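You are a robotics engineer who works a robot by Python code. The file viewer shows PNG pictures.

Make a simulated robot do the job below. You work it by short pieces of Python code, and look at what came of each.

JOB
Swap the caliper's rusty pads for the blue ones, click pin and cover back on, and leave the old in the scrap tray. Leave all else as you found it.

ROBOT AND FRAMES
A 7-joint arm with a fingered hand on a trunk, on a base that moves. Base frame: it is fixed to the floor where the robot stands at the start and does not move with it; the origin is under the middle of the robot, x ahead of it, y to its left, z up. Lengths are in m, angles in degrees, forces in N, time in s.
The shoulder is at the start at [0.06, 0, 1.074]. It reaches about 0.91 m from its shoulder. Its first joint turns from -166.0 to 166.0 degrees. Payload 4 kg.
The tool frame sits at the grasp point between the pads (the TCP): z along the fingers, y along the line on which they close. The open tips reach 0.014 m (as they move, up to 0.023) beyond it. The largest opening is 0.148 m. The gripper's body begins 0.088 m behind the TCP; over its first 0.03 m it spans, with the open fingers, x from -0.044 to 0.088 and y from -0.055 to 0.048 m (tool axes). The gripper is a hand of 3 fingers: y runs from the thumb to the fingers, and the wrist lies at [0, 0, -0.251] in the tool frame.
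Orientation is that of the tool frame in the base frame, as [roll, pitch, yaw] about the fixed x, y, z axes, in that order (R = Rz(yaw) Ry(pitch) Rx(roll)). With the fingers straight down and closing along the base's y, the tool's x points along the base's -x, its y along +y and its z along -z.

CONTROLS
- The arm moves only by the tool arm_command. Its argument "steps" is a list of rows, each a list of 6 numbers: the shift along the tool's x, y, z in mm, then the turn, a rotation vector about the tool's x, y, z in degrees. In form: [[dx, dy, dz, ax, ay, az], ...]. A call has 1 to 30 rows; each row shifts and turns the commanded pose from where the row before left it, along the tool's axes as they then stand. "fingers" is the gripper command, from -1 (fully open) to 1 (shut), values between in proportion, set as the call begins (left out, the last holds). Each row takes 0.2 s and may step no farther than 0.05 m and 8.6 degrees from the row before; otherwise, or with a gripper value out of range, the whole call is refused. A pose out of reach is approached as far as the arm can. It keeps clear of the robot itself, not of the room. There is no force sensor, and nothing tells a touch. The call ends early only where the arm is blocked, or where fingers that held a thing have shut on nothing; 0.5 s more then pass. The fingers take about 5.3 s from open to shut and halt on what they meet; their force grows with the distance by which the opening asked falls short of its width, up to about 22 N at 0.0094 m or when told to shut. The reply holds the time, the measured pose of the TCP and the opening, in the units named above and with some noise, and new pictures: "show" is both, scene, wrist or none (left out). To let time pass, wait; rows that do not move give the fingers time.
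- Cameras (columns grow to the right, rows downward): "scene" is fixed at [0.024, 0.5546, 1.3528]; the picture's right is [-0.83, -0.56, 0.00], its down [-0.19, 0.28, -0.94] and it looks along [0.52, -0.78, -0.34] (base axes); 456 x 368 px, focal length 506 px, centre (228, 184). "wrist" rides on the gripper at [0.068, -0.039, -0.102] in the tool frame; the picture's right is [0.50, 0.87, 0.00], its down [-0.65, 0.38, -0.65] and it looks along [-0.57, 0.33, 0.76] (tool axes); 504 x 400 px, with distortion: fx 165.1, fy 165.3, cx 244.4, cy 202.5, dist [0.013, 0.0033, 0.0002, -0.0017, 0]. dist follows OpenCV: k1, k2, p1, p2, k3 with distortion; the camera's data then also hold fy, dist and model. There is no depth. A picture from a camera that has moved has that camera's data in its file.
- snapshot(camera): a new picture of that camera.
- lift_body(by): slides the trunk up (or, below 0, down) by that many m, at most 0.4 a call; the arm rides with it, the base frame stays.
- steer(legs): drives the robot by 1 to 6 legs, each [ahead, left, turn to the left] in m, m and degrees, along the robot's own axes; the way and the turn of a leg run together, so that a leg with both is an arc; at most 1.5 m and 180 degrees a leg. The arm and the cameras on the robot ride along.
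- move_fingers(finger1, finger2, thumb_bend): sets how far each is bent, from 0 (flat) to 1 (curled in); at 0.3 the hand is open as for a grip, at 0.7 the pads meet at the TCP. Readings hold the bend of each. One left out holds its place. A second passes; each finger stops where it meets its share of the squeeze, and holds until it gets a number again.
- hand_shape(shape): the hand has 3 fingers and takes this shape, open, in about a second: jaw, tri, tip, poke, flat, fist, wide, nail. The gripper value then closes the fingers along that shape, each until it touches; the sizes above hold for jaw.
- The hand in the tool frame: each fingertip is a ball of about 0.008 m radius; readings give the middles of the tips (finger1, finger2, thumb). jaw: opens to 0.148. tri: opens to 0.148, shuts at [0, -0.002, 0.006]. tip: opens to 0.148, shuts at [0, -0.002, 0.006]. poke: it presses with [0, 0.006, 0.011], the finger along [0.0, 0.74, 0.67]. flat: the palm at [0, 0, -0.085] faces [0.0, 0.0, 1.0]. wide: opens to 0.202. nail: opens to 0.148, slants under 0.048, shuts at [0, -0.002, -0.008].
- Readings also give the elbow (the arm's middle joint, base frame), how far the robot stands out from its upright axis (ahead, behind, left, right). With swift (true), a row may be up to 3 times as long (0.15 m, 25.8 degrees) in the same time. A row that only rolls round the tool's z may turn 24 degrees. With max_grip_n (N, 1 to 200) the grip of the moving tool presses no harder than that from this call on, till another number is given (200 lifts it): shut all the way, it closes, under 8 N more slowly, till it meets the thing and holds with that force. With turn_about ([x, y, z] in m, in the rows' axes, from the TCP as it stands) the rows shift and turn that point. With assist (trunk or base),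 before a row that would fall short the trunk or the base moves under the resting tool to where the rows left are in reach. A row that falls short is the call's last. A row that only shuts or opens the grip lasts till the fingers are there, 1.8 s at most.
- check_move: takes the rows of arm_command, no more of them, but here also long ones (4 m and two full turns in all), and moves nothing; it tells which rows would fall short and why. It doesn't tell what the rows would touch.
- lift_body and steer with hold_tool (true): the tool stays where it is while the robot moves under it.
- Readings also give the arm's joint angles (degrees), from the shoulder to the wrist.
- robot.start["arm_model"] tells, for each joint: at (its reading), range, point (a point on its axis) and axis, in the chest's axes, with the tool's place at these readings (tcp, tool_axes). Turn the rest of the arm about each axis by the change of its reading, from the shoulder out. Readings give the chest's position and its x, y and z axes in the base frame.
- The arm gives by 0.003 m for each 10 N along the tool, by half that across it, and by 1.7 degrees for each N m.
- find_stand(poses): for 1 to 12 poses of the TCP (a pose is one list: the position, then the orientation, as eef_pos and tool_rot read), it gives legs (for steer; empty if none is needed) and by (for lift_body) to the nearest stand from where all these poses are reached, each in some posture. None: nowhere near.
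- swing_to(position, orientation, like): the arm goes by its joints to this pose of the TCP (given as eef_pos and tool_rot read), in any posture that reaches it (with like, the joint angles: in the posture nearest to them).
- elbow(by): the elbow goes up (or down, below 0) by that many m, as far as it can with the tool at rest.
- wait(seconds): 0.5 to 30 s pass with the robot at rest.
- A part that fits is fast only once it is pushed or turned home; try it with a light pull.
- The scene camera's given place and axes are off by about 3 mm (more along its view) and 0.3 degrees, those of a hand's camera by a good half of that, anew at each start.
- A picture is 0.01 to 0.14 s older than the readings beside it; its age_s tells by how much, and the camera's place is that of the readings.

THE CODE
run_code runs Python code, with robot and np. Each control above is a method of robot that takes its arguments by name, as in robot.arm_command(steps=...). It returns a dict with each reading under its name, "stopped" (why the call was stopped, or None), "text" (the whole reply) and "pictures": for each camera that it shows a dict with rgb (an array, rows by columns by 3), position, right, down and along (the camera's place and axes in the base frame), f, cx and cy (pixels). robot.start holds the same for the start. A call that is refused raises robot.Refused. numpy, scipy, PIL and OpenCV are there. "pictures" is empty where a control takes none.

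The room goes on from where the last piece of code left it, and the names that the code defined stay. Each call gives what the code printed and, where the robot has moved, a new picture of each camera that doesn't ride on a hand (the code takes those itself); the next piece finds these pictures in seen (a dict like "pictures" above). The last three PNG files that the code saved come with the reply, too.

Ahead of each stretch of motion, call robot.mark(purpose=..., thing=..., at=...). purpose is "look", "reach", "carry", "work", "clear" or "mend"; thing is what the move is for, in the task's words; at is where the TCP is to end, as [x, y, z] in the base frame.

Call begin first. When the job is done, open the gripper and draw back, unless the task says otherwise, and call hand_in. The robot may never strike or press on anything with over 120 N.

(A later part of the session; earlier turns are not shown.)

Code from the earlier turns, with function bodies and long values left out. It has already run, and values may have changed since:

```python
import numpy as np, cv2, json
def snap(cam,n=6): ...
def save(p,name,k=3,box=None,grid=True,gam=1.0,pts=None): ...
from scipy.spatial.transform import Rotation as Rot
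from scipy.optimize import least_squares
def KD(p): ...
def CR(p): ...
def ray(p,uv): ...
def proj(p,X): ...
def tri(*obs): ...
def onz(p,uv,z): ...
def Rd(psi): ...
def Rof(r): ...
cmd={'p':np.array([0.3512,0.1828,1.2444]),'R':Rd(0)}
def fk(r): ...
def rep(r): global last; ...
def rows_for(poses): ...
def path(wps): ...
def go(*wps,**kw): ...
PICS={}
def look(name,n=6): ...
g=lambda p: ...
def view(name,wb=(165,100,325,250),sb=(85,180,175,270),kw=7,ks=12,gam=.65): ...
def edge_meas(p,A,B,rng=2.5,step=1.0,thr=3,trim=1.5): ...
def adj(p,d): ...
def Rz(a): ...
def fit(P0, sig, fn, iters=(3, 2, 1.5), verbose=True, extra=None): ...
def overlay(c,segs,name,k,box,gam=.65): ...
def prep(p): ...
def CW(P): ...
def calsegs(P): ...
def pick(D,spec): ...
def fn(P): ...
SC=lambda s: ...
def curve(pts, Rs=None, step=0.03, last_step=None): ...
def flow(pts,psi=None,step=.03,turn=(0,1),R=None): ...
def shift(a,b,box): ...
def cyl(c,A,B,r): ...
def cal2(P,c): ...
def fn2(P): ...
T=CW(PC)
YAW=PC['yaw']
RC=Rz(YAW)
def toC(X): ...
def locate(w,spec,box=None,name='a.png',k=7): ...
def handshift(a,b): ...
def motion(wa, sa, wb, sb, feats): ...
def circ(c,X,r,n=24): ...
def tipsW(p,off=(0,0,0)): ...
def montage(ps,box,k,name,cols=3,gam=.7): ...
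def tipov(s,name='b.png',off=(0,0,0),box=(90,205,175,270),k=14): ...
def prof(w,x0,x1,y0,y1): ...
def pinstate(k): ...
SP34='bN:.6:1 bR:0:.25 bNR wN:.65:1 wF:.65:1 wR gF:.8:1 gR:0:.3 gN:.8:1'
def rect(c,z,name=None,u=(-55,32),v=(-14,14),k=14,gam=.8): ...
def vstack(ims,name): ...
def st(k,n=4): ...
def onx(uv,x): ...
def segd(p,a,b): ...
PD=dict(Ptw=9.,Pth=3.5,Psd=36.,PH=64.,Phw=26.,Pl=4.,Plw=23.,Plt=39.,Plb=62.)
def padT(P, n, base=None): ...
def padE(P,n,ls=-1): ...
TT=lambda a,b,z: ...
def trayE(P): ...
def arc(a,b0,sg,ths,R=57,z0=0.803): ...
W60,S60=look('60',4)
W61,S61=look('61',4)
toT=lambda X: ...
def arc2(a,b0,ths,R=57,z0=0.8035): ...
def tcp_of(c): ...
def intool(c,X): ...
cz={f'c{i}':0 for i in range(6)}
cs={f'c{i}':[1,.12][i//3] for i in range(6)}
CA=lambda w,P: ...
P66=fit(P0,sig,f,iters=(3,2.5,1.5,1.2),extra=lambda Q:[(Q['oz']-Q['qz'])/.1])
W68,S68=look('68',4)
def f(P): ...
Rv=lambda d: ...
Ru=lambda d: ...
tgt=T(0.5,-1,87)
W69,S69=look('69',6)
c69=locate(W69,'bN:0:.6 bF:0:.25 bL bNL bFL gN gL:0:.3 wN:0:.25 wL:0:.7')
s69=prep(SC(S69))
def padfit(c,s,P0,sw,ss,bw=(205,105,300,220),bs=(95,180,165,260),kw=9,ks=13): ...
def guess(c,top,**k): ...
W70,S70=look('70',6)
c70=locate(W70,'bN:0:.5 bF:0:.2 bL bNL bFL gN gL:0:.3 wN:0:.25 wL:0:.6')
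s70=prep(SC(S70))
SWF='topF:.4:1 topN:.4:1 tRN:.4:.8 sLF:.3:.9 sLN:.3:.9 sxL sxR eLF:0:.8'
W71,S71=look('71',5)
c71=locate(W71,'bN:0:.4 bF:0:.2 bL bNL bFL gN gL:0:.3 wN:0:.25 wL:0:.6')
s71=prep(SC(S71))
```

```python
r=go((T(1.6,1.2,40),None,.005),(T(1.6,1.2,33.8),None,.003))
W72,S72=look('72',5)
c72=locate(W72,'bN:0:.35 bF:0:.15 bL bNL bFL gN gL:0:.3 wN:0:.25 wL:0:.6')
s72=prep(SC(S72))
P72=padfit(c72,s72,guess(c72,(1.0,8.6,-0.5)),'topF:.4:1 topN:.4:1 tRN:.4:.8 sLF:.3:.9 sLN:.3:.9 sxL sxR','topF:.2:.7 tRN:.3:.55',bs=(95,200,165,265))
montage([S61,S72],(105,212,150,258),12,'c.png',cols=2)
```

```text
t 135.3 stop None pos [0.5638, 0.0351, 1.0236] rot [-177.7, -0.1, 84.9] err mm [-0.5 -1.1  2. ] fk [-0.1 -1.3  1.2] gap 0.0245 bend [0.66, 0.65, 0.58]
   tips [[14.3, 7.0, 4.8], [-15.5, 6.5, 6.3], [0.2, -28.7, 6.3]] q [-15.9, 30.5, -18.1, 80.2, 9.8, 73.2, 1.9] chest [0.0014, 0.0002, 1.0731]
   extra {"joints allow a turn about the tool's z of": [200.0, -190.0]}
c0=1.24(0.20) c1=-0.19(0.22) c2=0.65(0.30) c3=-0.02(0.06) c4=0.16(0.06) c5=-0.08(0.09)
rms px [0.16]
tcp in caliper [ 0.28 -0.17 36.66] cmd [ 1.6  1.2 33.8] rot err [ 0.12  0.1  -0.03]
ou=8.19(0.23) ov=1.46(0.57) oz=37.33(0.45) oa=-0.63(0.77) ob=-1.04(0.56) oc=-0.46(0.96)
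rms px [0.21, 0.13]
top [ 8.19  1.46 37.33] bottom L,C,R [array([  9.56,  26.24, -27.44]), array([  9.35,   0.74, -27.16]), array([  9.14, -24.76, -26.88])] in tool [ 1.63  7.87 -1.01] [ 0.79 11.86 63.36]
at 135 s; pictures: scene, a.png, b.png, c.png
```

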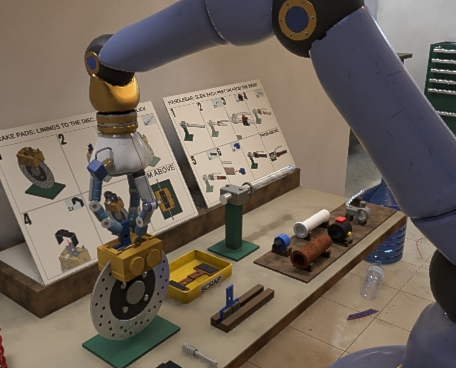

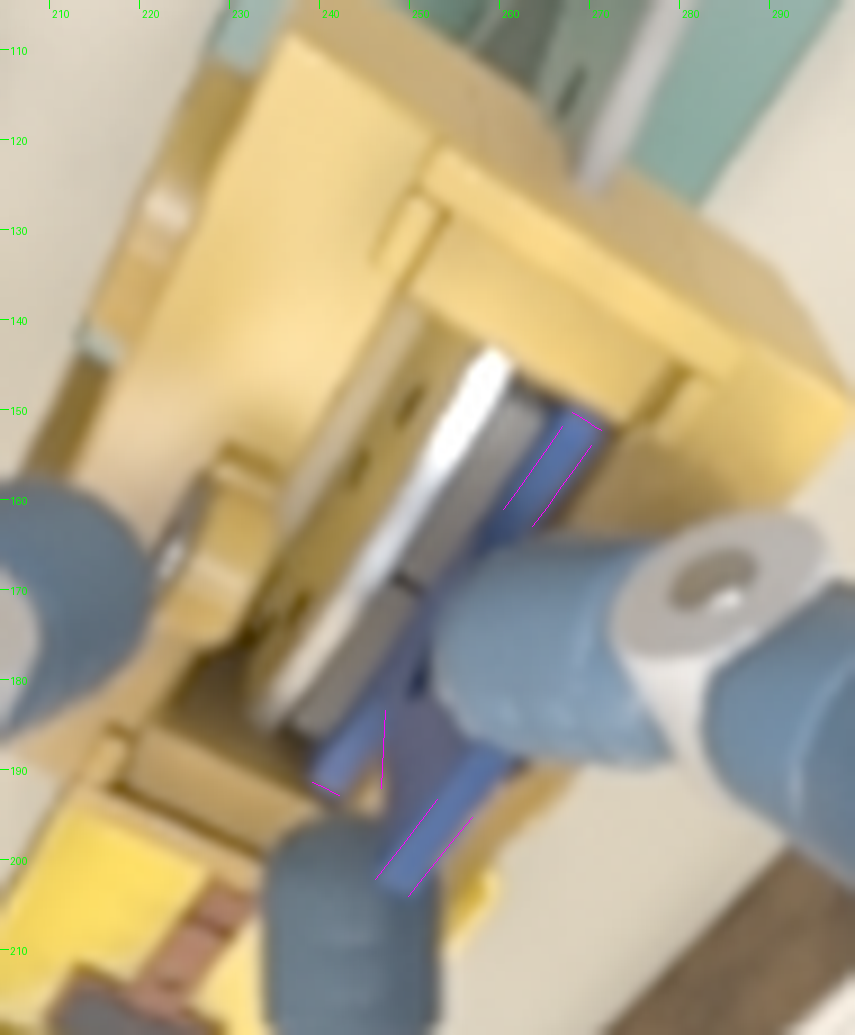

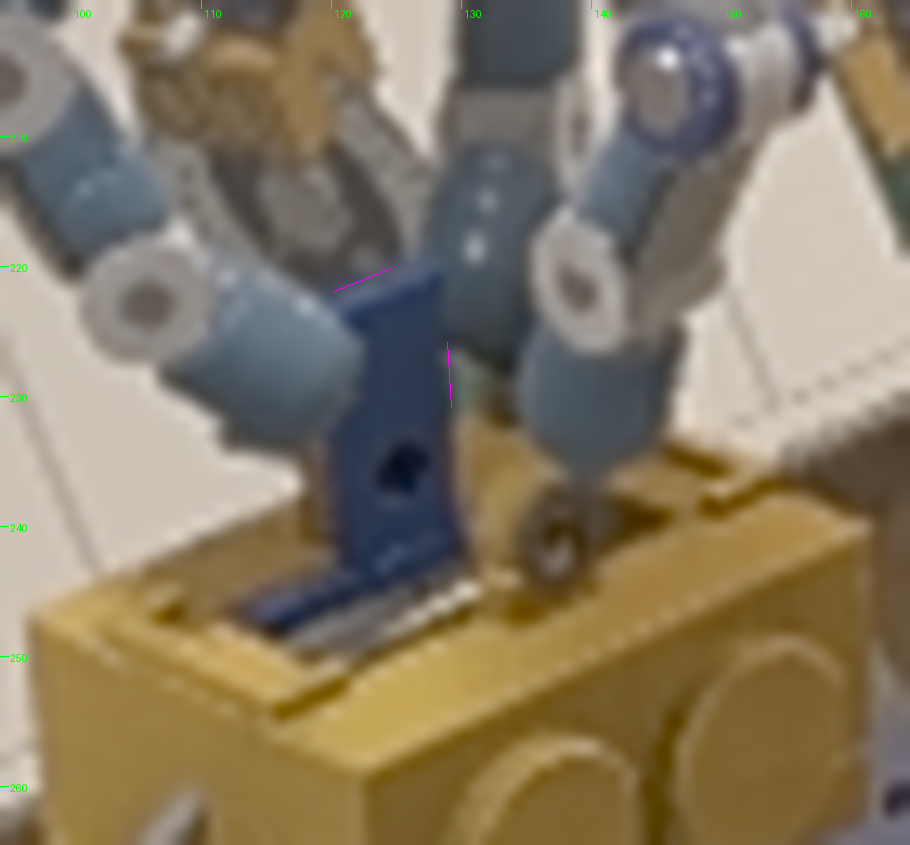

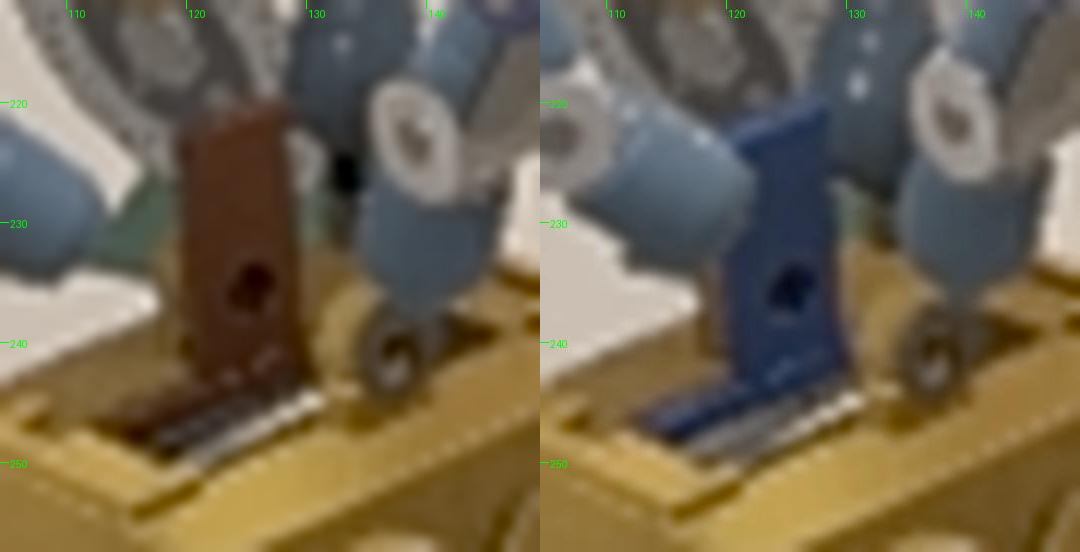

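```python
robot.mark(purpose='clear',thing='first blue pad',at=list(map(float,T(1.6,1,60))))
r=robot.move_fingers(finger1=0.60,finger2=0.60); rep(r)
W73,S73=look('73',4)
tgt=T(-96,-150.5,-95)
robot.mark(purpose='reach',thing='second blue pad',at=list(map(float,T(-96,-150.5,-116))))
r=go((T(1.6,1,46),None,.013),*flow([T(0,-3,62),T(-25,-50,72),T(-75,-125,20),T(-95,-149,-55),tgt],R=Rd(-90+YAW),step=.035,turn=(.1,.8)),fingers=0.42)
W74,S74=look('74',5)
s74=prep(SC(S74));prep(W74)
def rackloc(w,P66,spec='topF topN tRN:.05:.6 tLF:.05:.9 sLF:.1:.9 sLN:.1:.9 eRN:0:.5 sxL sxR txR eLF:0:.5'):
    f=lambda P:[(CA(w,P),pick(padE(P,'q'),spec))]
    P=fit(dict(P66,**cz),cs,f,iters=(3,2,1.5,1.2));c=CA(w,P);overlay(c,f(P)[0][1],'a.png',8,(200,100,310,220))
    print('tcp',toC(tcp_of(c)[0]).round(2),'cmd',toC(cmd['p']).round(2),'tab top in tool',intool(c,padT(P66,'q')(0,0,0)));return c
c74=rackloc(W74,P66)
tipov(S74,box=(190,250,275,330))
montage([S60,S74],(105,212,150,258),12,'c.png',cols=2)
```

```text
t 136.1 stop None pos [0.5636, 0.0344, 1.0228] rot [-177.7, -0.1, 84.9] err mm [-0.7 -1.8  1.2] fk [ 0.6 -1.4  0.4] gap 0.0322 bend [0.61, 0.61, 0.58]
   tips [[21.8, 11.3, 4.9], [-21.5, 13.4, 5.0], [0.2, -28.7, 6.3]] q [-15.9, 30.6, -18.1, 80.2, 9.8, 73.0, 1.9] chest [0.0013, 0.0002, 1.0731]
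t 138.6 stop None pos [0.454, -0.1073, 0.8945] rot [-179.5, 0.0, 85.0] err mm [ 0.4 -1.   1.7] fk [0.1 0.2 0.1] gap 0.0439 bend [0.59, 0.59, 0.58]
   tips [[24.7, 14.7, 5.1], [-25.5, 15.5, 6.0], [0.2, -28.7, 6.3]] q [-1.4, 25.2, -19.6, 115.5, 12.2, 41.6, -20.8] chest [0.0013, 0.0001, 1.0731]
   extra {"joints allow a turn about the tool's z of": [240.0, -210.0]}
Traceback (most recent call last):
  File "code95", line 8, in <module>
    s74=prep(SC(S74));prep(W74)
                      ~~~~^^^^^
  File "code14", line 54, in prep
    edge_meas(p,np.array([.56,0,1.]),np.array([.56,.02,1.]));return p
    ~~~~~~~~~^^^^^^^^^^^^^^^^^^^^^^^^^^^^^^^^^^^^^^^^^^^^^^^
  File "code14", line 6, in edge_meas
    else: ts=np.linspace(trim/L,1-trim/L,max(2,int((L-2*trim)/step)+1))
             ~~~~~~~~~~~^^^^^^^^^^^^^^^^^^^^^^^^^^^^^^^^^^^^^^^^^^^^^^^
numpy._core._exceptions._ArrayMemoryError: Unable to allocate 11.8 GiB for an array with shape (1587464801,) and data type float64
at 139 s; pictures: scene
```

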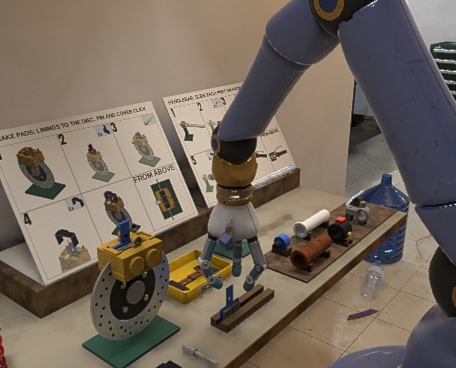

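```python
def prep(p):
    X=p['position']+.3*p['along'];edge_meas(p,X,X+.02*p['right']);return p
prep(W74)
def rackloc(w,P66,spec='topF topN tRN:.05:.6 tLF:.05:.9 sLF:.1:.9 sLN:.1:.9 eRN:0:.5 sxL sxR txR eLF:0:.5'):
    f=lambda P:[(CA(w,P),pick(padE(P,'q'),spec))]
    P=fit(dict(P66,**cz),cs,f,iters=(3,2,1.5,1.2));c=CA(w,P);overlay(c,f(P)[0][1],'a.png',8,(200,100,310,220))
    print('tcp',toC(tcp_of(c)[0]).round(2),'cmd',toC(cmd['p']).round(2),'tab top in tool',intool(c,padT(P66,'q')(0,0,0)));return c
c74=rackloc(W74,P66)
tipov(S74,box=(190,250,275,330))
montage([S60,S74],(105,212,150,258),12,'c.png',cols=2)
```

```text
c0=0.00(0.35) c1=-0.22(0.42) c2=1.15(0.54) c3=-0.06(0.11) c4=0.18(0.10) c5=0.05(0.11)
rms px [0.2]
tcp [ -97.47 -150.8   -94.17] cmd [ -96.  -150.5  -95. ] tab top in tool [ 0.54 11.1  22.06]
at 139 s; pictures: a.png, b.png, c.png
```

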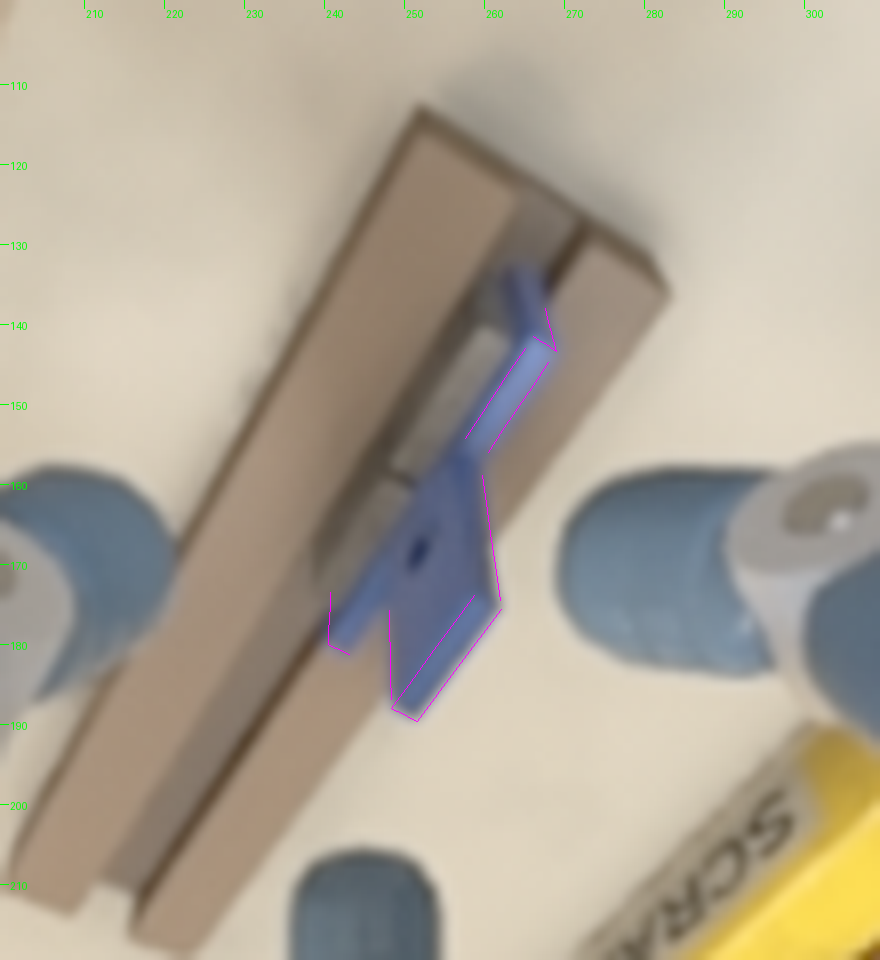

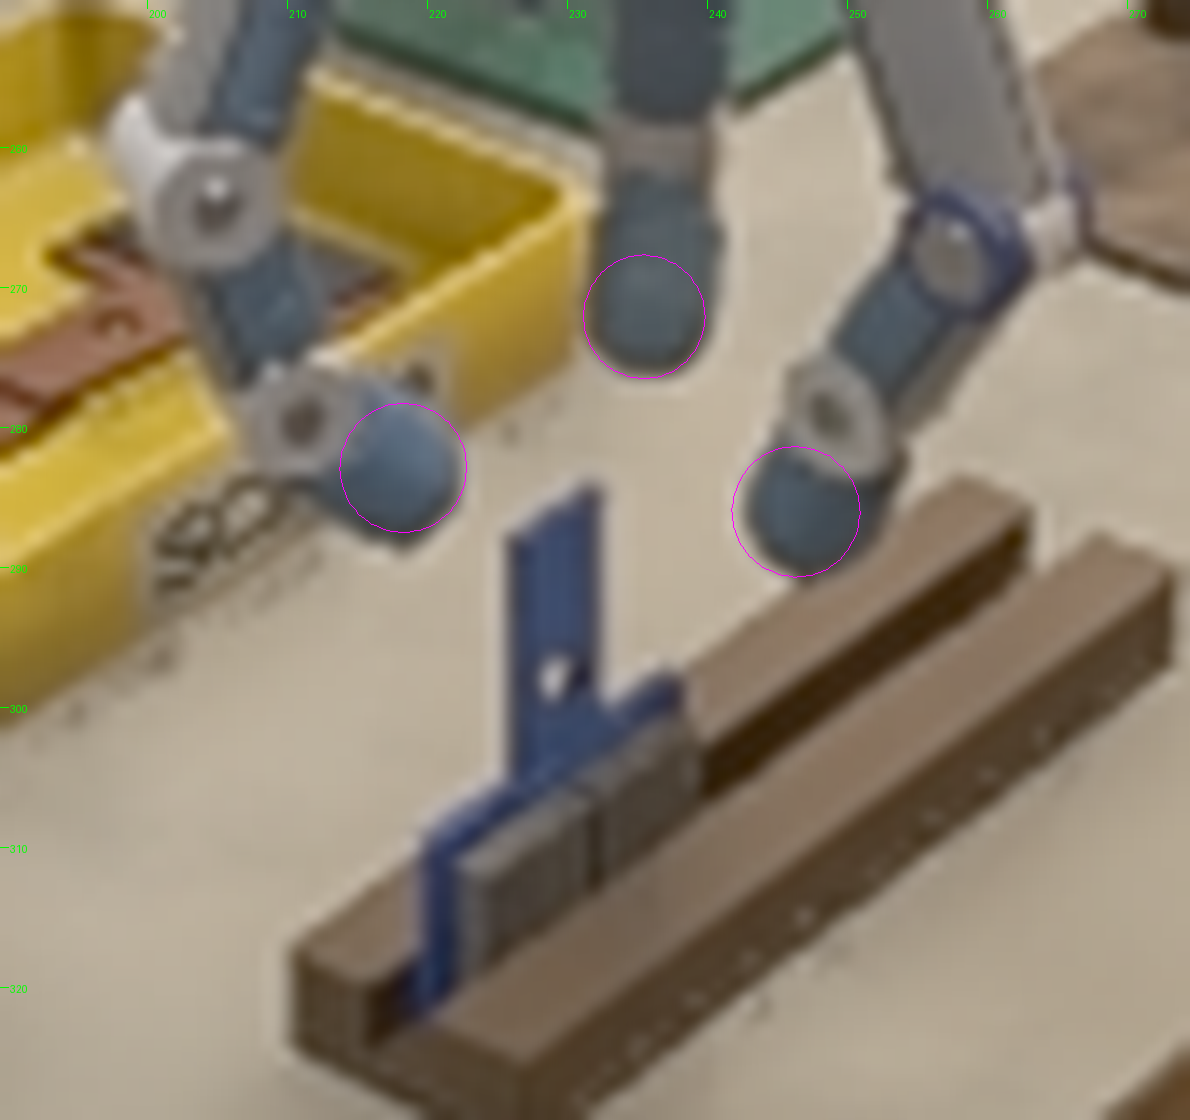

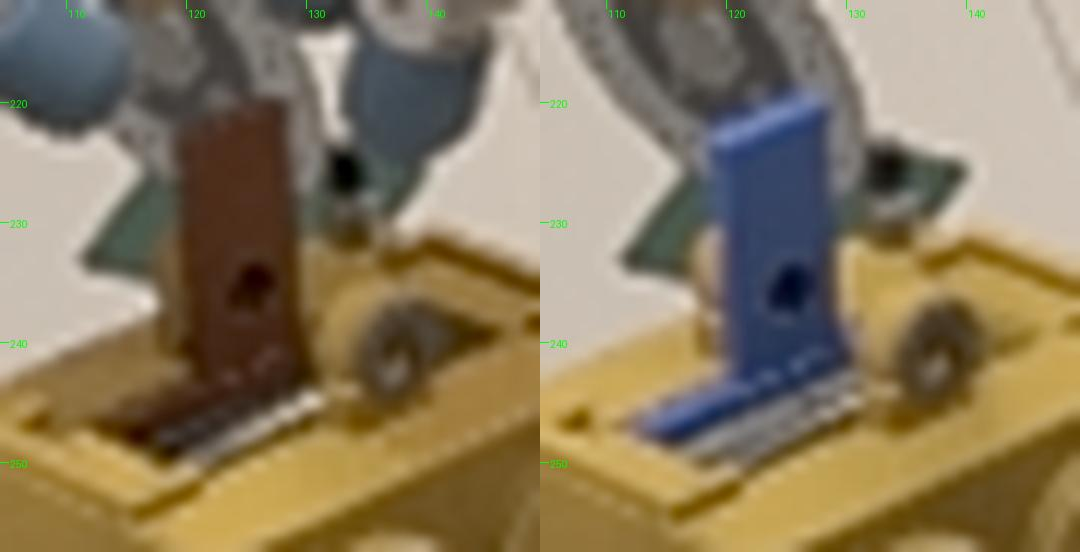

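```python
tgt=T(-95.2,-150.7,-117.8)
r=go((tgt,None,0.008))
W75,S75=look('75',4);prep(W75)
c75=rackloc(W75,P66)
t=intool(c75,padT(P66,'q')(0,0,0))
if 8.8<t[1]<11.3 and abs(t[0]-1)<2.2:
    r=robot.move_fingers(finger1=0.75,finger2=0.75); rep(r)
    W76,S76=look('76',4)
    montage([W68,W76],(220,130,290,215),8,'a.png',cols=2);tipov(S76,box=(190,250,275,330))
```

```text
t 139.6 stop None pos [0.4531, -0.107, 0.8702] rot [-179.7, 0.1, 85.1] err mm [-1.3 -0.5  0.2] fk [-0.3 -0.5 -1.5] gap 0.0439 bend [0.59, 0.59, 0.58]
   tips [[24.7, 14.7, 5.1], [-25.5, 15.5, 6.0], [0.2, -28.7, 6.3]] q [-0.1, 28.2, -18.3, 116.2, 13.8, 37.9, -22.2] chest [0.0012, 0.0002, 1.0731]
   extra {"joints allow a turn about the tool's z of": [240.0, -210.0]}
c0=-0.28(0.33) c1=0.74(0.38) c2=0.89(0.48) c3=-0.01(0.11) c4=0.18(0.10) c5=0.10(0.11)
rms px [0.21]
tcp [ -97.05 -152.11 -118.79] cmd [ -95.2 -150.7 -117.8] tab top in tool [ 1.81 10.44 -2.53]
t 140.8 stop None pos [0.4533, -0.1071, 0.8703] rot [-179.7, 0.1, 85.1] err mm [-1.1 -0.6  0.3] fk [-0.2 -0.6 -1.6] gap 0.0249 bend [0.65, 0.66, 0.58]
   tips [[15.8, 7.4, 5.5], [-14.9, 7.1, 4.7], [0.2, -28.7, 6.3]] q [-0.1, 28.2, -18.3, 116.2, 13.8, 37.9, -22.2] chest [0.0014, 0.0001, 1.0731]
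at 141 s; pictures: scene, a.png, b.png
```

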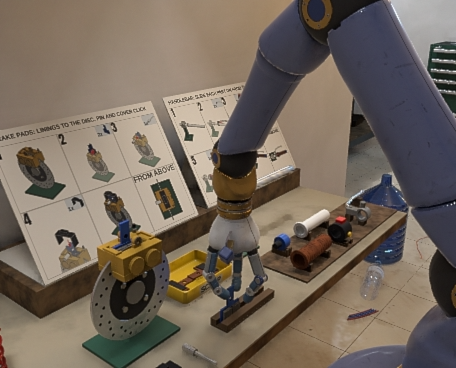

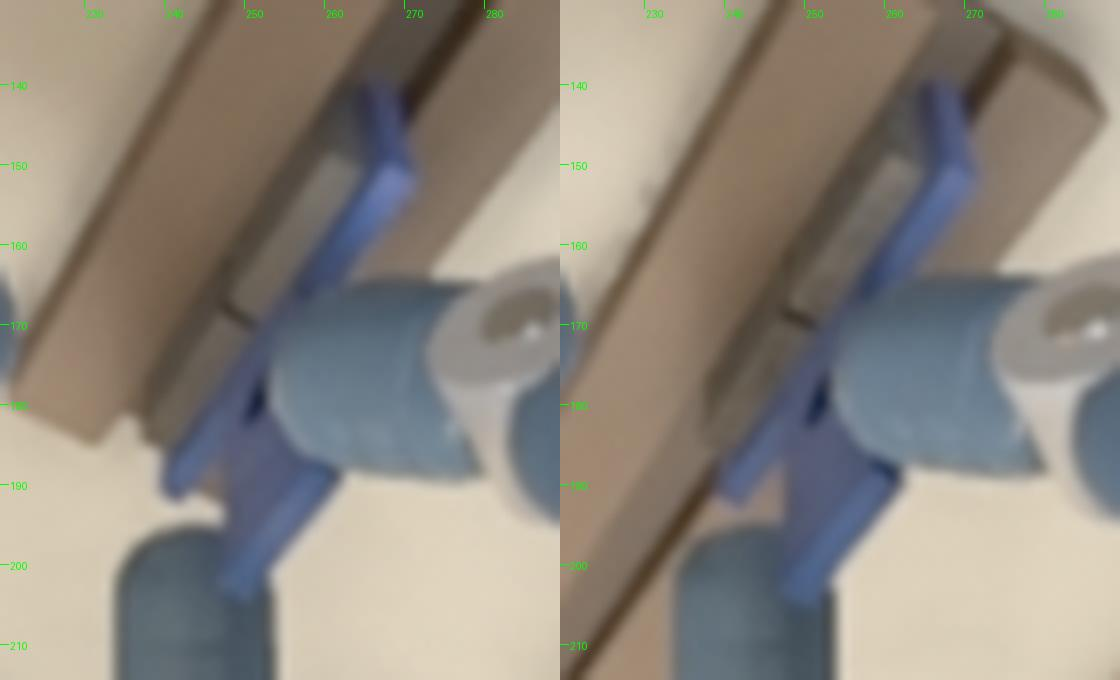

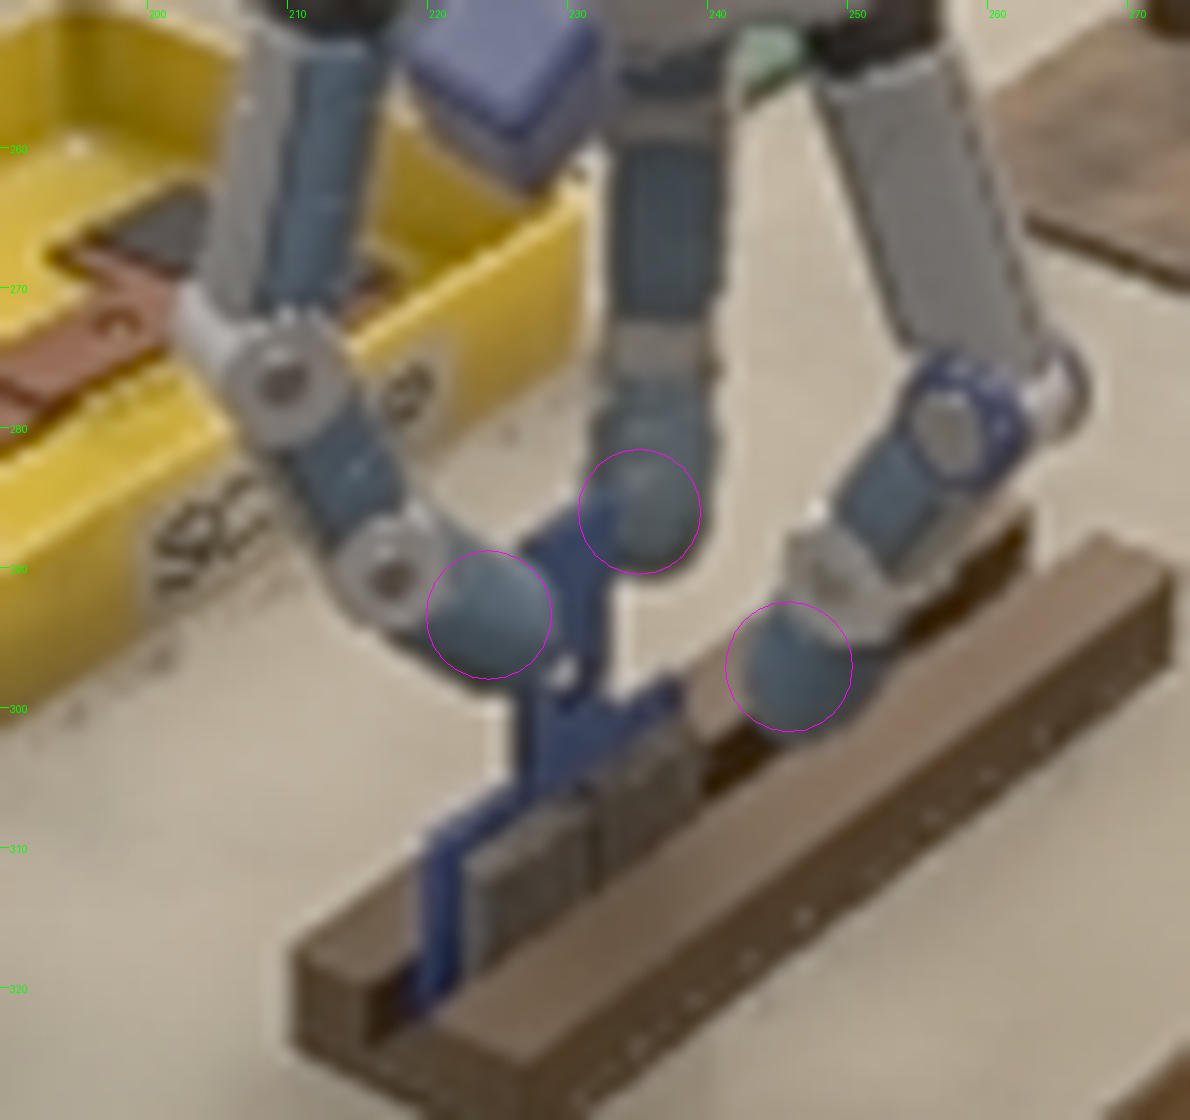

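```python
am=robot.start['arm_model']
print([j['range'] for j in am['joints']] if 'joints' in am else am)
def flowR(pts,dpsi,Rend,step,turn):
    w=flow(pts,psi=dpsi,step=step,turn=turn);d=Rot.from_matrix(Rend@w[-1][1].T).as_rotvec();n=len(w)
    return [(p,Rot.from_rotvec(d*(i+1)/n).as_matrix()@R,s) for i,(p,R,s) in enumerate(w)]
RN=Rv(-2.6)@Rd(90+YAW)
for dp in (180,-180):
    w=flowR([T(-95,-150,-90),T(-90,-140,-30),T(-65,-105,50),T(-18,-45,112),T(-2,-6,110),T(-0.7,0,90)],dp,RN,.025,(.12,.8))
    ps=path(w);print(len(ps));ps=ps[::2]+[ps[-1]]+[(T(-.7,0,35),RN),(T(-.7,0,70),RN),(T(-95,-30,60),Rd(90+YAW)),(T(-95,-35,-172),Rd(90+YAW))]
    print(dp,robot.check_move(steps=rows_for(ps))['text'][:600])
```

```text
{'at': [-42.32, -1.29, -9.98, 82.81, -0.25, 98.44, -57.74], 'range': [[-164.0, 164.0], [-84.0, 118.0], [-147.0, 147.0], [2.0, 147.0], [-164.0, 164.0], [-115.0, 115.0], [-172.0, 172.0]], 'point': [[0.06, -0.0001, -0.1617], [0.06, -0.0001, 0.0002], [0.0583, -0.0016, 0.1012], [0.0852, 0.0143, 0.3375], [0.1673, 0.066, 0.3889], [0.3511, 0.1822, 0.4212], [0.3512, 0.1822, 0.3512]], 'axis': [[0.0, 0.0001, -1.0], [-0.6733, 0.7394, 0.0001], [-0.0166, -0.0152, 0.9997], [-0.5349, 0.8449, 0.004], [0.836, 0.5286, 0.1472], [-0.5344, 0.8452, -0.0004], [0.0005, -0.0001, -1.0]], 'slides': [False, False, False, False, False, False, False], 'tcp': [0.3513, 0.1822, 0.1705], 'tool_axes': [[-1.0, -0.0007, -0.0005], [-0.0007, 1.0, -0.0001], [0.0005, -0.0001, -1.0]]}
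27
180 every row is in reach
fingertips at the last pose, as now bent (base frame): [[0.456, -0.008, 0.812], [0.459, 0.023, 0.812], [0.493, 0.005, 0.811]]
27
-180 every row is in reach
fingertips at the last pose, as now bent (base frame): [[0.456, -0.008, 0.812], [0.459, 0.023, 0.812], [0.493, 0.005, 0.811]]
at 141 s; pictures: scene
```

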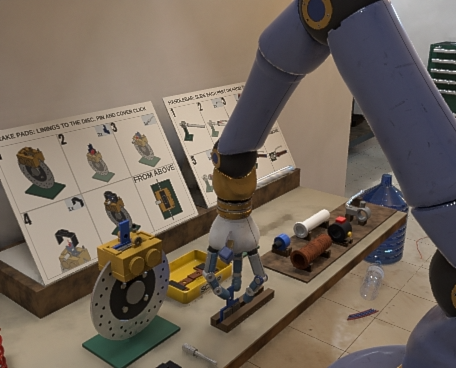

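```python
def fkq(q):
    Rm=np.eye(3);t=np.zeros(3)
    for a0,a,p,ax in zip(am['at'],q,am['point'],am['axis']):
        ax=np.array(ax)/np.linalg.norm(ax);Q=Rot.from_rotvec(ax*np.radians(a-a0)).as_matrix();p=np.array(p)
        t=t+Rm@(p-Q@p);Rm=Rm@Q
    return Rm@np.array(am['tcp'])+t+np.array([0,0,1.074]),Rm@np.array(am['tool_axes']).T
def ik(p,R,q3,q0):
    def res(x):
        q=np.r_[x[:2],q3,x[2:]];P,M=fkq(q);return np.r_[(P-p)*1e3,np.degrees(Rot.from_matrix(M@R.T).as_rotvec())]
    s=least_squares(res,np.r_[q0[:2],q0[3:]]);return np.r_[s.x[:2],q3,s.x[2:]].round(0),round(s.cost,3)
for nm,p,R in(('caliper',T(-.7,0,36),RN),('pin',T(-95,-35,-172),Rd(90+YAW))):
    for q3 in(-60,-40,-20,0,20,40,60): print(nm,*ik(p,R,q3,np.array([q3*.7,30,q3,90,-q3*.5,70,-178.])))
for k,(w,s) in PICS.items():
    q=w['r'].get('joint angles') if 'r' in w else None
    if q and abs(q[6])>150: print(k,q,toC(w['cmd']['p']).round(0))
```

```text
caliper [ -43.   38.  -60.   86.   34.   73. -195.] 0.0
caliper [ -32.   30.  -40.   86.   21.   68. -186.] 0.0
caliper [ -19.   27.  -20.   86.    9.   66. -178.] 0.0
caliper [  -4.   26.    0.   86.   -0.   65. -170.] 0.0
caliper [  10.   27.   20.   86.  -10.   66. -163.] 0.0
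caliper [  24.   30.   40.   86.  -21.   68. -155.] 0.0
caliper [  35.   38.   60.   86.  -35.   73. -146.] 0.0
pin [ -48.   54.  -60.  117.   64.   51. -225.] 0.0
pin [ -34.   41.  -40.  117.   45.   37. -211.] 0.0
pin [ -18.   36.  -20.  117.   23.   31. -194.] 0.0
pin [  -1.   34.    0.  117.   -0.   29. -174.] 0.0
pin [  15.   36.   20.  117.  -23.   31. -154.] 0.0
pin [  31.   41.   40.  117.  -45.   37. -136.] 0.0
pin [  45.   54.   60.  117.  -64.   51. -122.] 0.0
34 [-2.8, 24.3, 2.0, 91.5, -0.9, 64.3, -169.8] [-25.  -0.  19.]
35 [-2.7, 24.6, 2.0, 91.3, -1.0, 64.2, -169.9] [-24.  -1.  18.]
36 [-2.7, 24.5, 2.0, 91.4, -1.0, 64.3, -169.8] [-24.  -1.  18.]
37 [-2.8, 22.4, 2.2, 94.5, -1.0, 62.9, -169.5] [-36.  -1.  18.]
38 [-2.8, 22.2, 2.2, 94.4, -1.1, 62.6, -169.3] [-36.  -1.  18.]
39 [-2.8, 22.4, 2.2, 94.5, -1.0, 63.0, -169.5] [-36.  -1.  18.]
40 [-2.8, 22.4, 2.2, 94.5, -1.0, 63.0, -169.5] [-36.  -1.  18.]
41 [-2.7, 23.7, 2.3, 93.3, -1.1, 63.0, -169.5] [-31.  -1.  15.]
42 [-2.7, 23.6, 2.3, 93.6, -1.0, 63.0, -169.5] [-31.  -1.  15.]
43 [-2.7, 22.6, 2.4, 95.1, -1.1, 62.2, -169.4] [-38.  -1.  15.]
44 [-2.6, 22.6, 2.4, 95.2, -1.1, 62.3, -169.5] [-38.  -1.  15.]
45 [-2.8, 22.0, 2.5, 96.1, -1.1, 61.9, -169.1] [-44.  -1.  15.]
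46 [-2.8, 21.6, 2.5, 96.8, -1.1, 61.5, -169.1] [-47.  -1.  14.]
47 [-2.8, 20.5, 2.6, 98.5, -1.1, 60.9, -169.0] [-53.  -1.  13.]
48 [-2.8, 18.2, 2.8, 102.1, -1.1, 59.8, -168.7] [-67.  -1.  13.]
49 [-2.9, 14.7, 3.2, 104.8, -1.0, 60.5, -168.2] [-86.  -1.  25.]
at 141 s; pictures: none, as the robot has not moved
```

```python
robot.mark(purpose='carry',thing='second blue pad to the near slot',at=list(map(float,T(-1,0,35))))
p0=toC(cmd['p'])
pre=[(T(p0[0],p0[1],-110),None,.008),(T(p0[0],p0[1],-96),None,.015)]
keep=dict(cmd);cmd['p']=pre[-1][0]
w=flowR([T(-92,-143,-40),T(-68,-108,48),T(-20,-45,112),T(-2,-5,110),T(-0.7,0.5,88)],180,RN,.025,(.0,.8))
cmd.update(keep)
r=go(*pre,*w)
W77,S77=look('77',6)
s77=prep(SC(S77))
c77=locate(W77,SP34,box=(190,50,320,220),k=6)
save(S77,'b.png',12,box=(90,170,175,260),gam=.7)
```

```text
t 146.7 stop None pos [0.5598, 0.0331, 1.0758] rot [-177.5, 0.1, -95.4] err mm [-2.2 -2.6 -0. ] fk [-1.5 -2.8 -0.3] gap 0.0245 bend [0.65, 0.66, 0.58]
   tips [[14.9, 7.4, 4.7], [-15.4, 7.5, 6.4], [0.2, -28.7, 6.3]] q [4.4, 24.0, 11.7, 80.1, -5.2, 74.0, -167.1] chest [-0.0002, -0.0002, 1.0736]
   extra {"joints allow a turn about the tool's z of": [360.0, -10.0]}
c0=2.17(0.32) c1=2.33(0.33) c2=-1.10(0.52) c3=-0.07(0.07) c4=0.30(0.06) c5=-0.09(0.11)
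rms px [0.2]
tcp in caliper [-0.71  0.54 89.18] cmd [-0.7  0.5 88. ] rot err [ 0.08  0.62 -0.3 ]
at 147 s; pictures: scene, a.png, b.png
```

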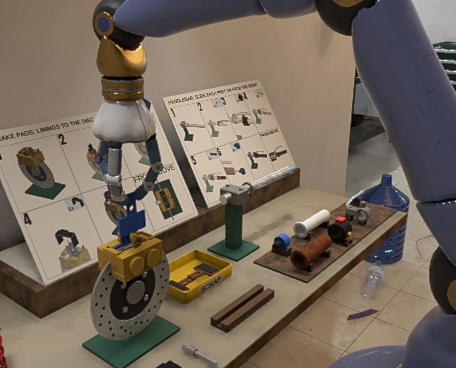

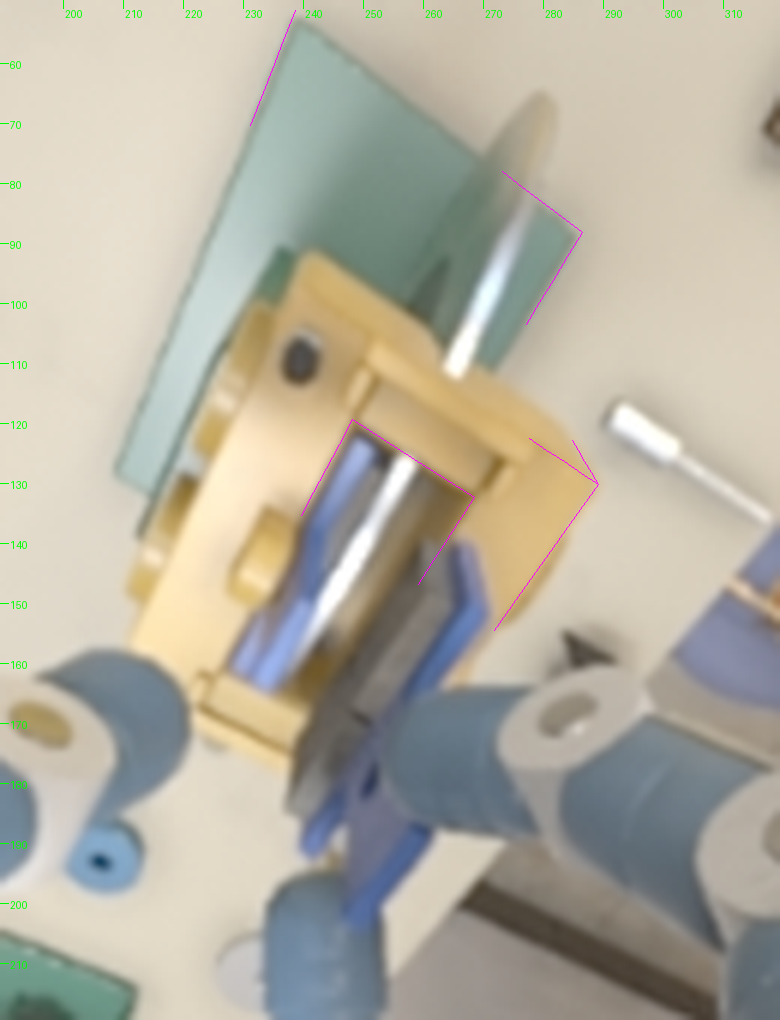

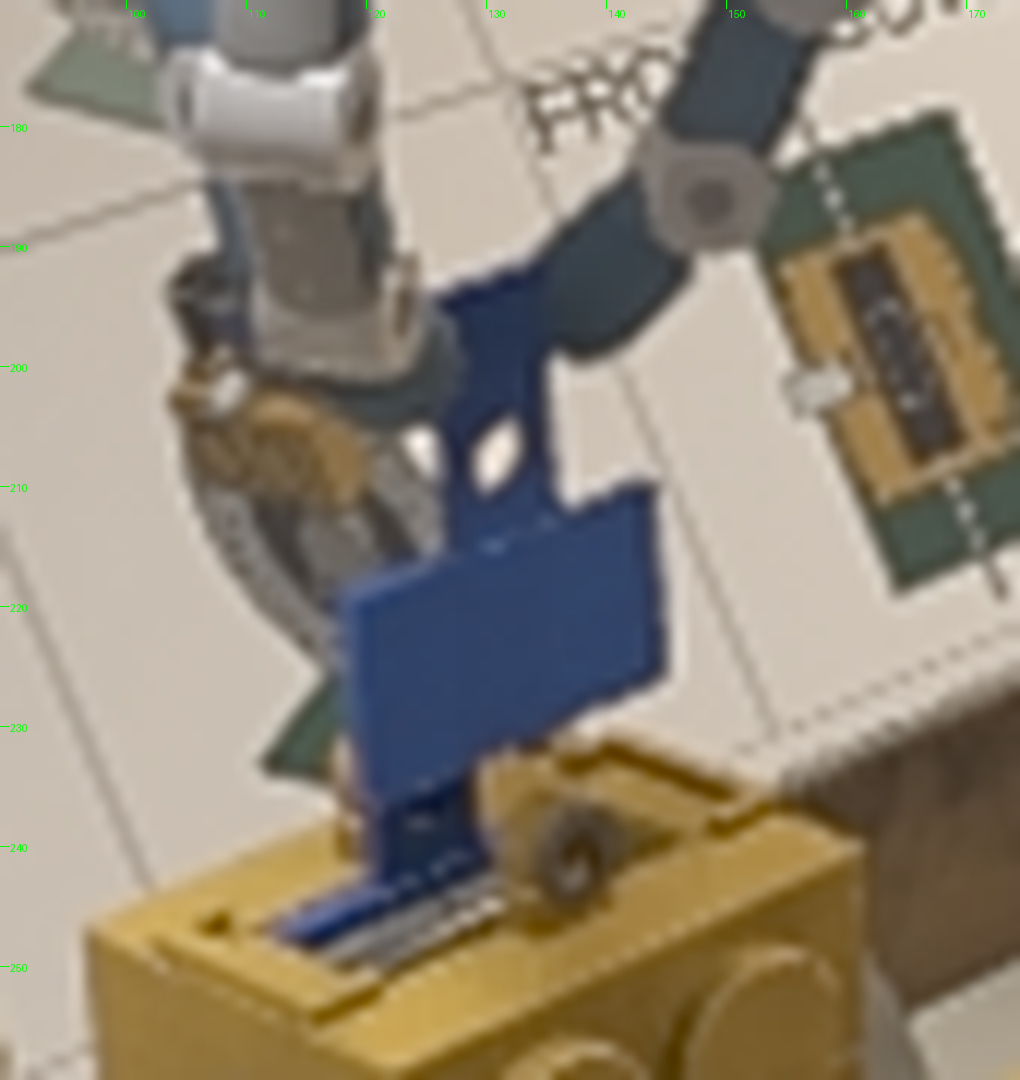

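```python
SP85='bN:.75:1 bR:0:.3 bR:.7:1 bNR bF:.6:1 wN:.85:1 wF:.7:1 wR gF gR gN:.8:1'
c77=locate(W77,SP85,box=(190,50,320,220),k=6,name='c.png')
SWN='topN:0:.6 topF:0:.6 tLF:.4:.8 sRN:.3:.9 sRF:.3:.9 sxL sxR eRN:0:.8'
P77=padfit(c77,s77,guess(c77,(1.5,8.4,-1.5),ls=1),SWN,'topF:.2:.8 tRN:.4:.9 sRF:.3:1 eRN botN:.75:1 eLF:0:.7 tLF:.55:.8')
```

```text
c0=2.58(0.26) c1=2.32(0.29) c2=-1.32(0.46) c3=-0.03(0.06) c4=0.37(0.05) c5=0.00(0.10)
rms px [0.16]
tcp in caliper [-0.54  0.58 89.06] cmd [-0.7  0.5 88. ] rot err [ 0.12  0.69 -0.2 ]
ou=-9.14(0.13) ov=-0.61(0.38) oz=89.18(0.19) oa=0.20(0.48) ob=0.49(0.36) oc=-0.61(0.49)
rms px [0.21, 0.28]
top [-9.14 -0.61 89.18] bottom L,C,R [array([-9.42, 25.12, 24.77]), array([-9.69, -0.38, 24.68]), array([ -9.96, -25.88,  24.59])] in tool [ 1.22  8.59 -0.41] [ 1.06 11.28 64.04]
at 147 s; pictures: c.png, a.png, b.png
```

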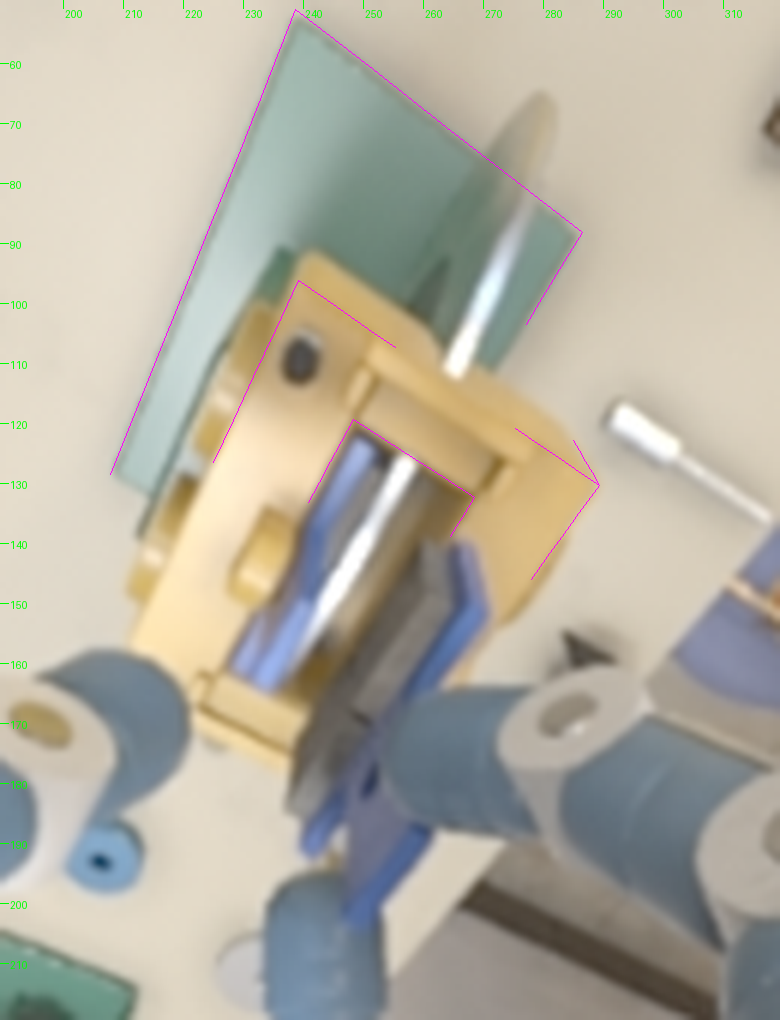

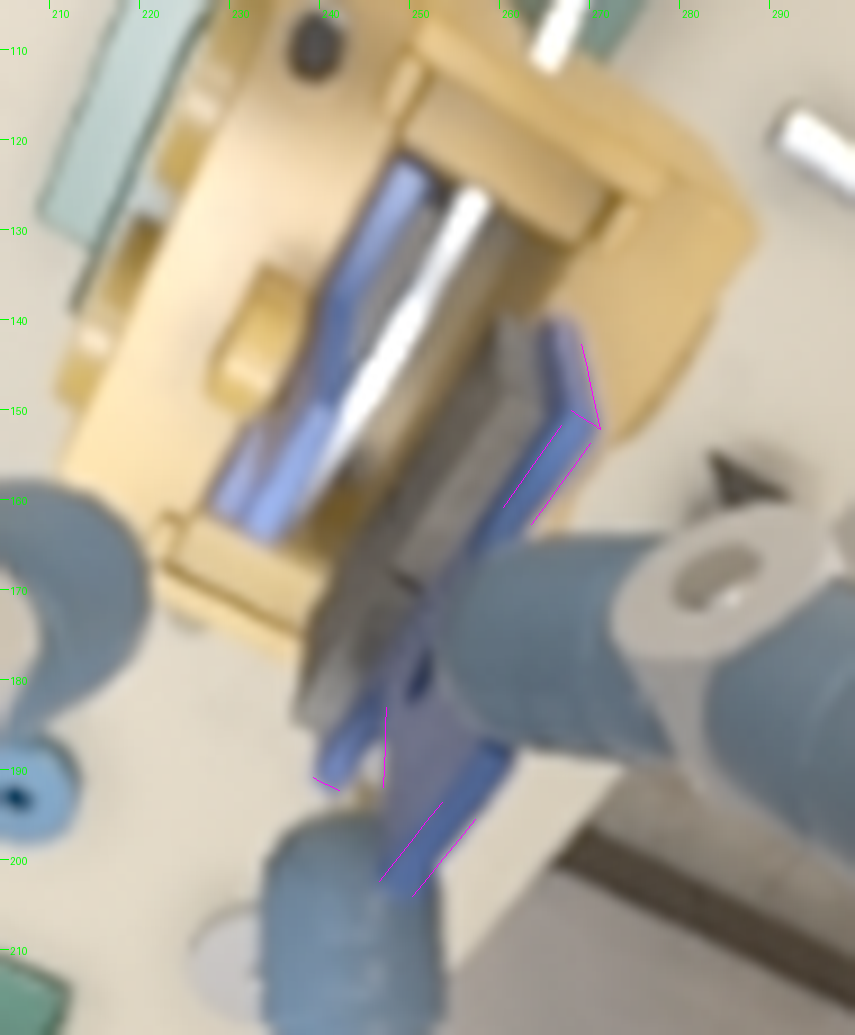

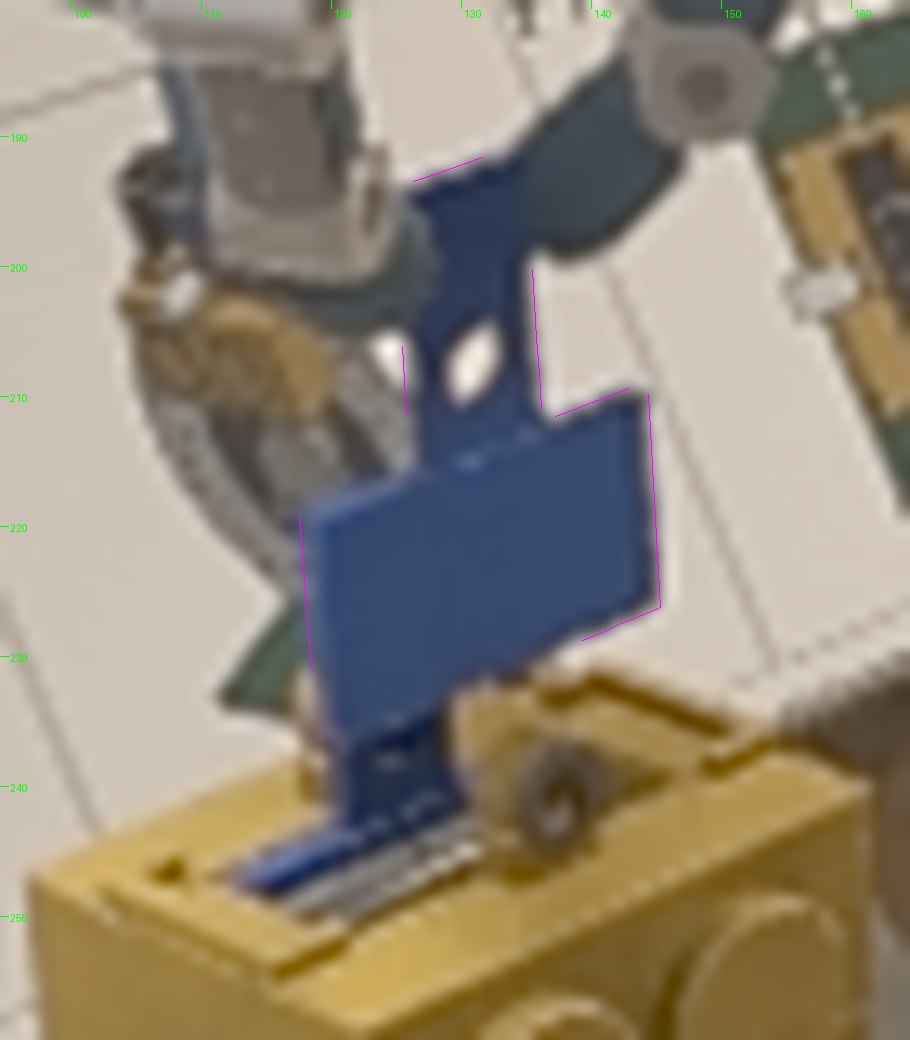

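```python
r=go((T(-0.7,1.0,78),None,.008),(T(-0.7,1.0,67),None,.006))
W78,S78=look('78',6)
s78=prep(SC(S78))
SP85='bN:.75:1 bR:0:.3 bR:.7:1 bNR bF:.65:1 wN:.9:1 wF:.7:1 wR gF:.3:1 gR gN:.85:1'
c78=locate(adj(W78,[2,2,-1,0,.3,0]),SP85)
P78=padfit(c78,s78,guess(c78,(1.3,8.5,-.5),ls=1),SWN,'topF:.2:.8 tRN:.4:.9 sRF:.5:1 eRN:0:.6 eLF:0:.3',bs=(95,190,165,265))
```

```text
t 147.8 stop None pos [0.5612, 0.0339, 1.0564] rot [-177.5, 0.2, -95.4] err mm [-0.8 -2.3  1.6] fk [-0.6 -2.5 -0. ] gap 0.0245 bend [0.65, 0.66, 0.58]
   tips [[14.9, 7.4, 4.7], [-15.6, 7.3, 4.4], [0.2, -28.7, 6.3]] q [4.5, 24.7, 11.8, 82.7, -5.4, 70.7, -166.8] chest [0.0001, -0.0002, 1.0735]
   extra {"joints allow a turn about the tool's z of": [360.0, -10.0]}
c0=-0.24(0.24) c1=0.89(0.26) c2=0.36(0.40) c3=-0.09(0.06) c4=0.20(0.05) c5=0.01(0.10)
rms px [0.15]
tcp in caliper [-0.7   1.95 68.23] cmd [-0.7  1.  67. ] rot err [ 0.15  0.61 -0.31]
ou=-8.73(0.13) ov=0.79(0.39) oz=69.61(0.20) oa=-0.63(0.52) ob=1.41(0.37) oc=1.36(0.50)
rms px [0.18, 0.16]
top [-8.73  0.79 69.61] bottom L,C,R [array([-10.92,  25.54,   4.85]), array([-10.3 ,   0.04,   5.13]), array([ -9.69, -25.45,   5.41])] in tool [ 1.2   7.97 -1.65] [ 2.07 11.77 62.73]
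at 148 s; pictures: scene, a.png, b.png
```

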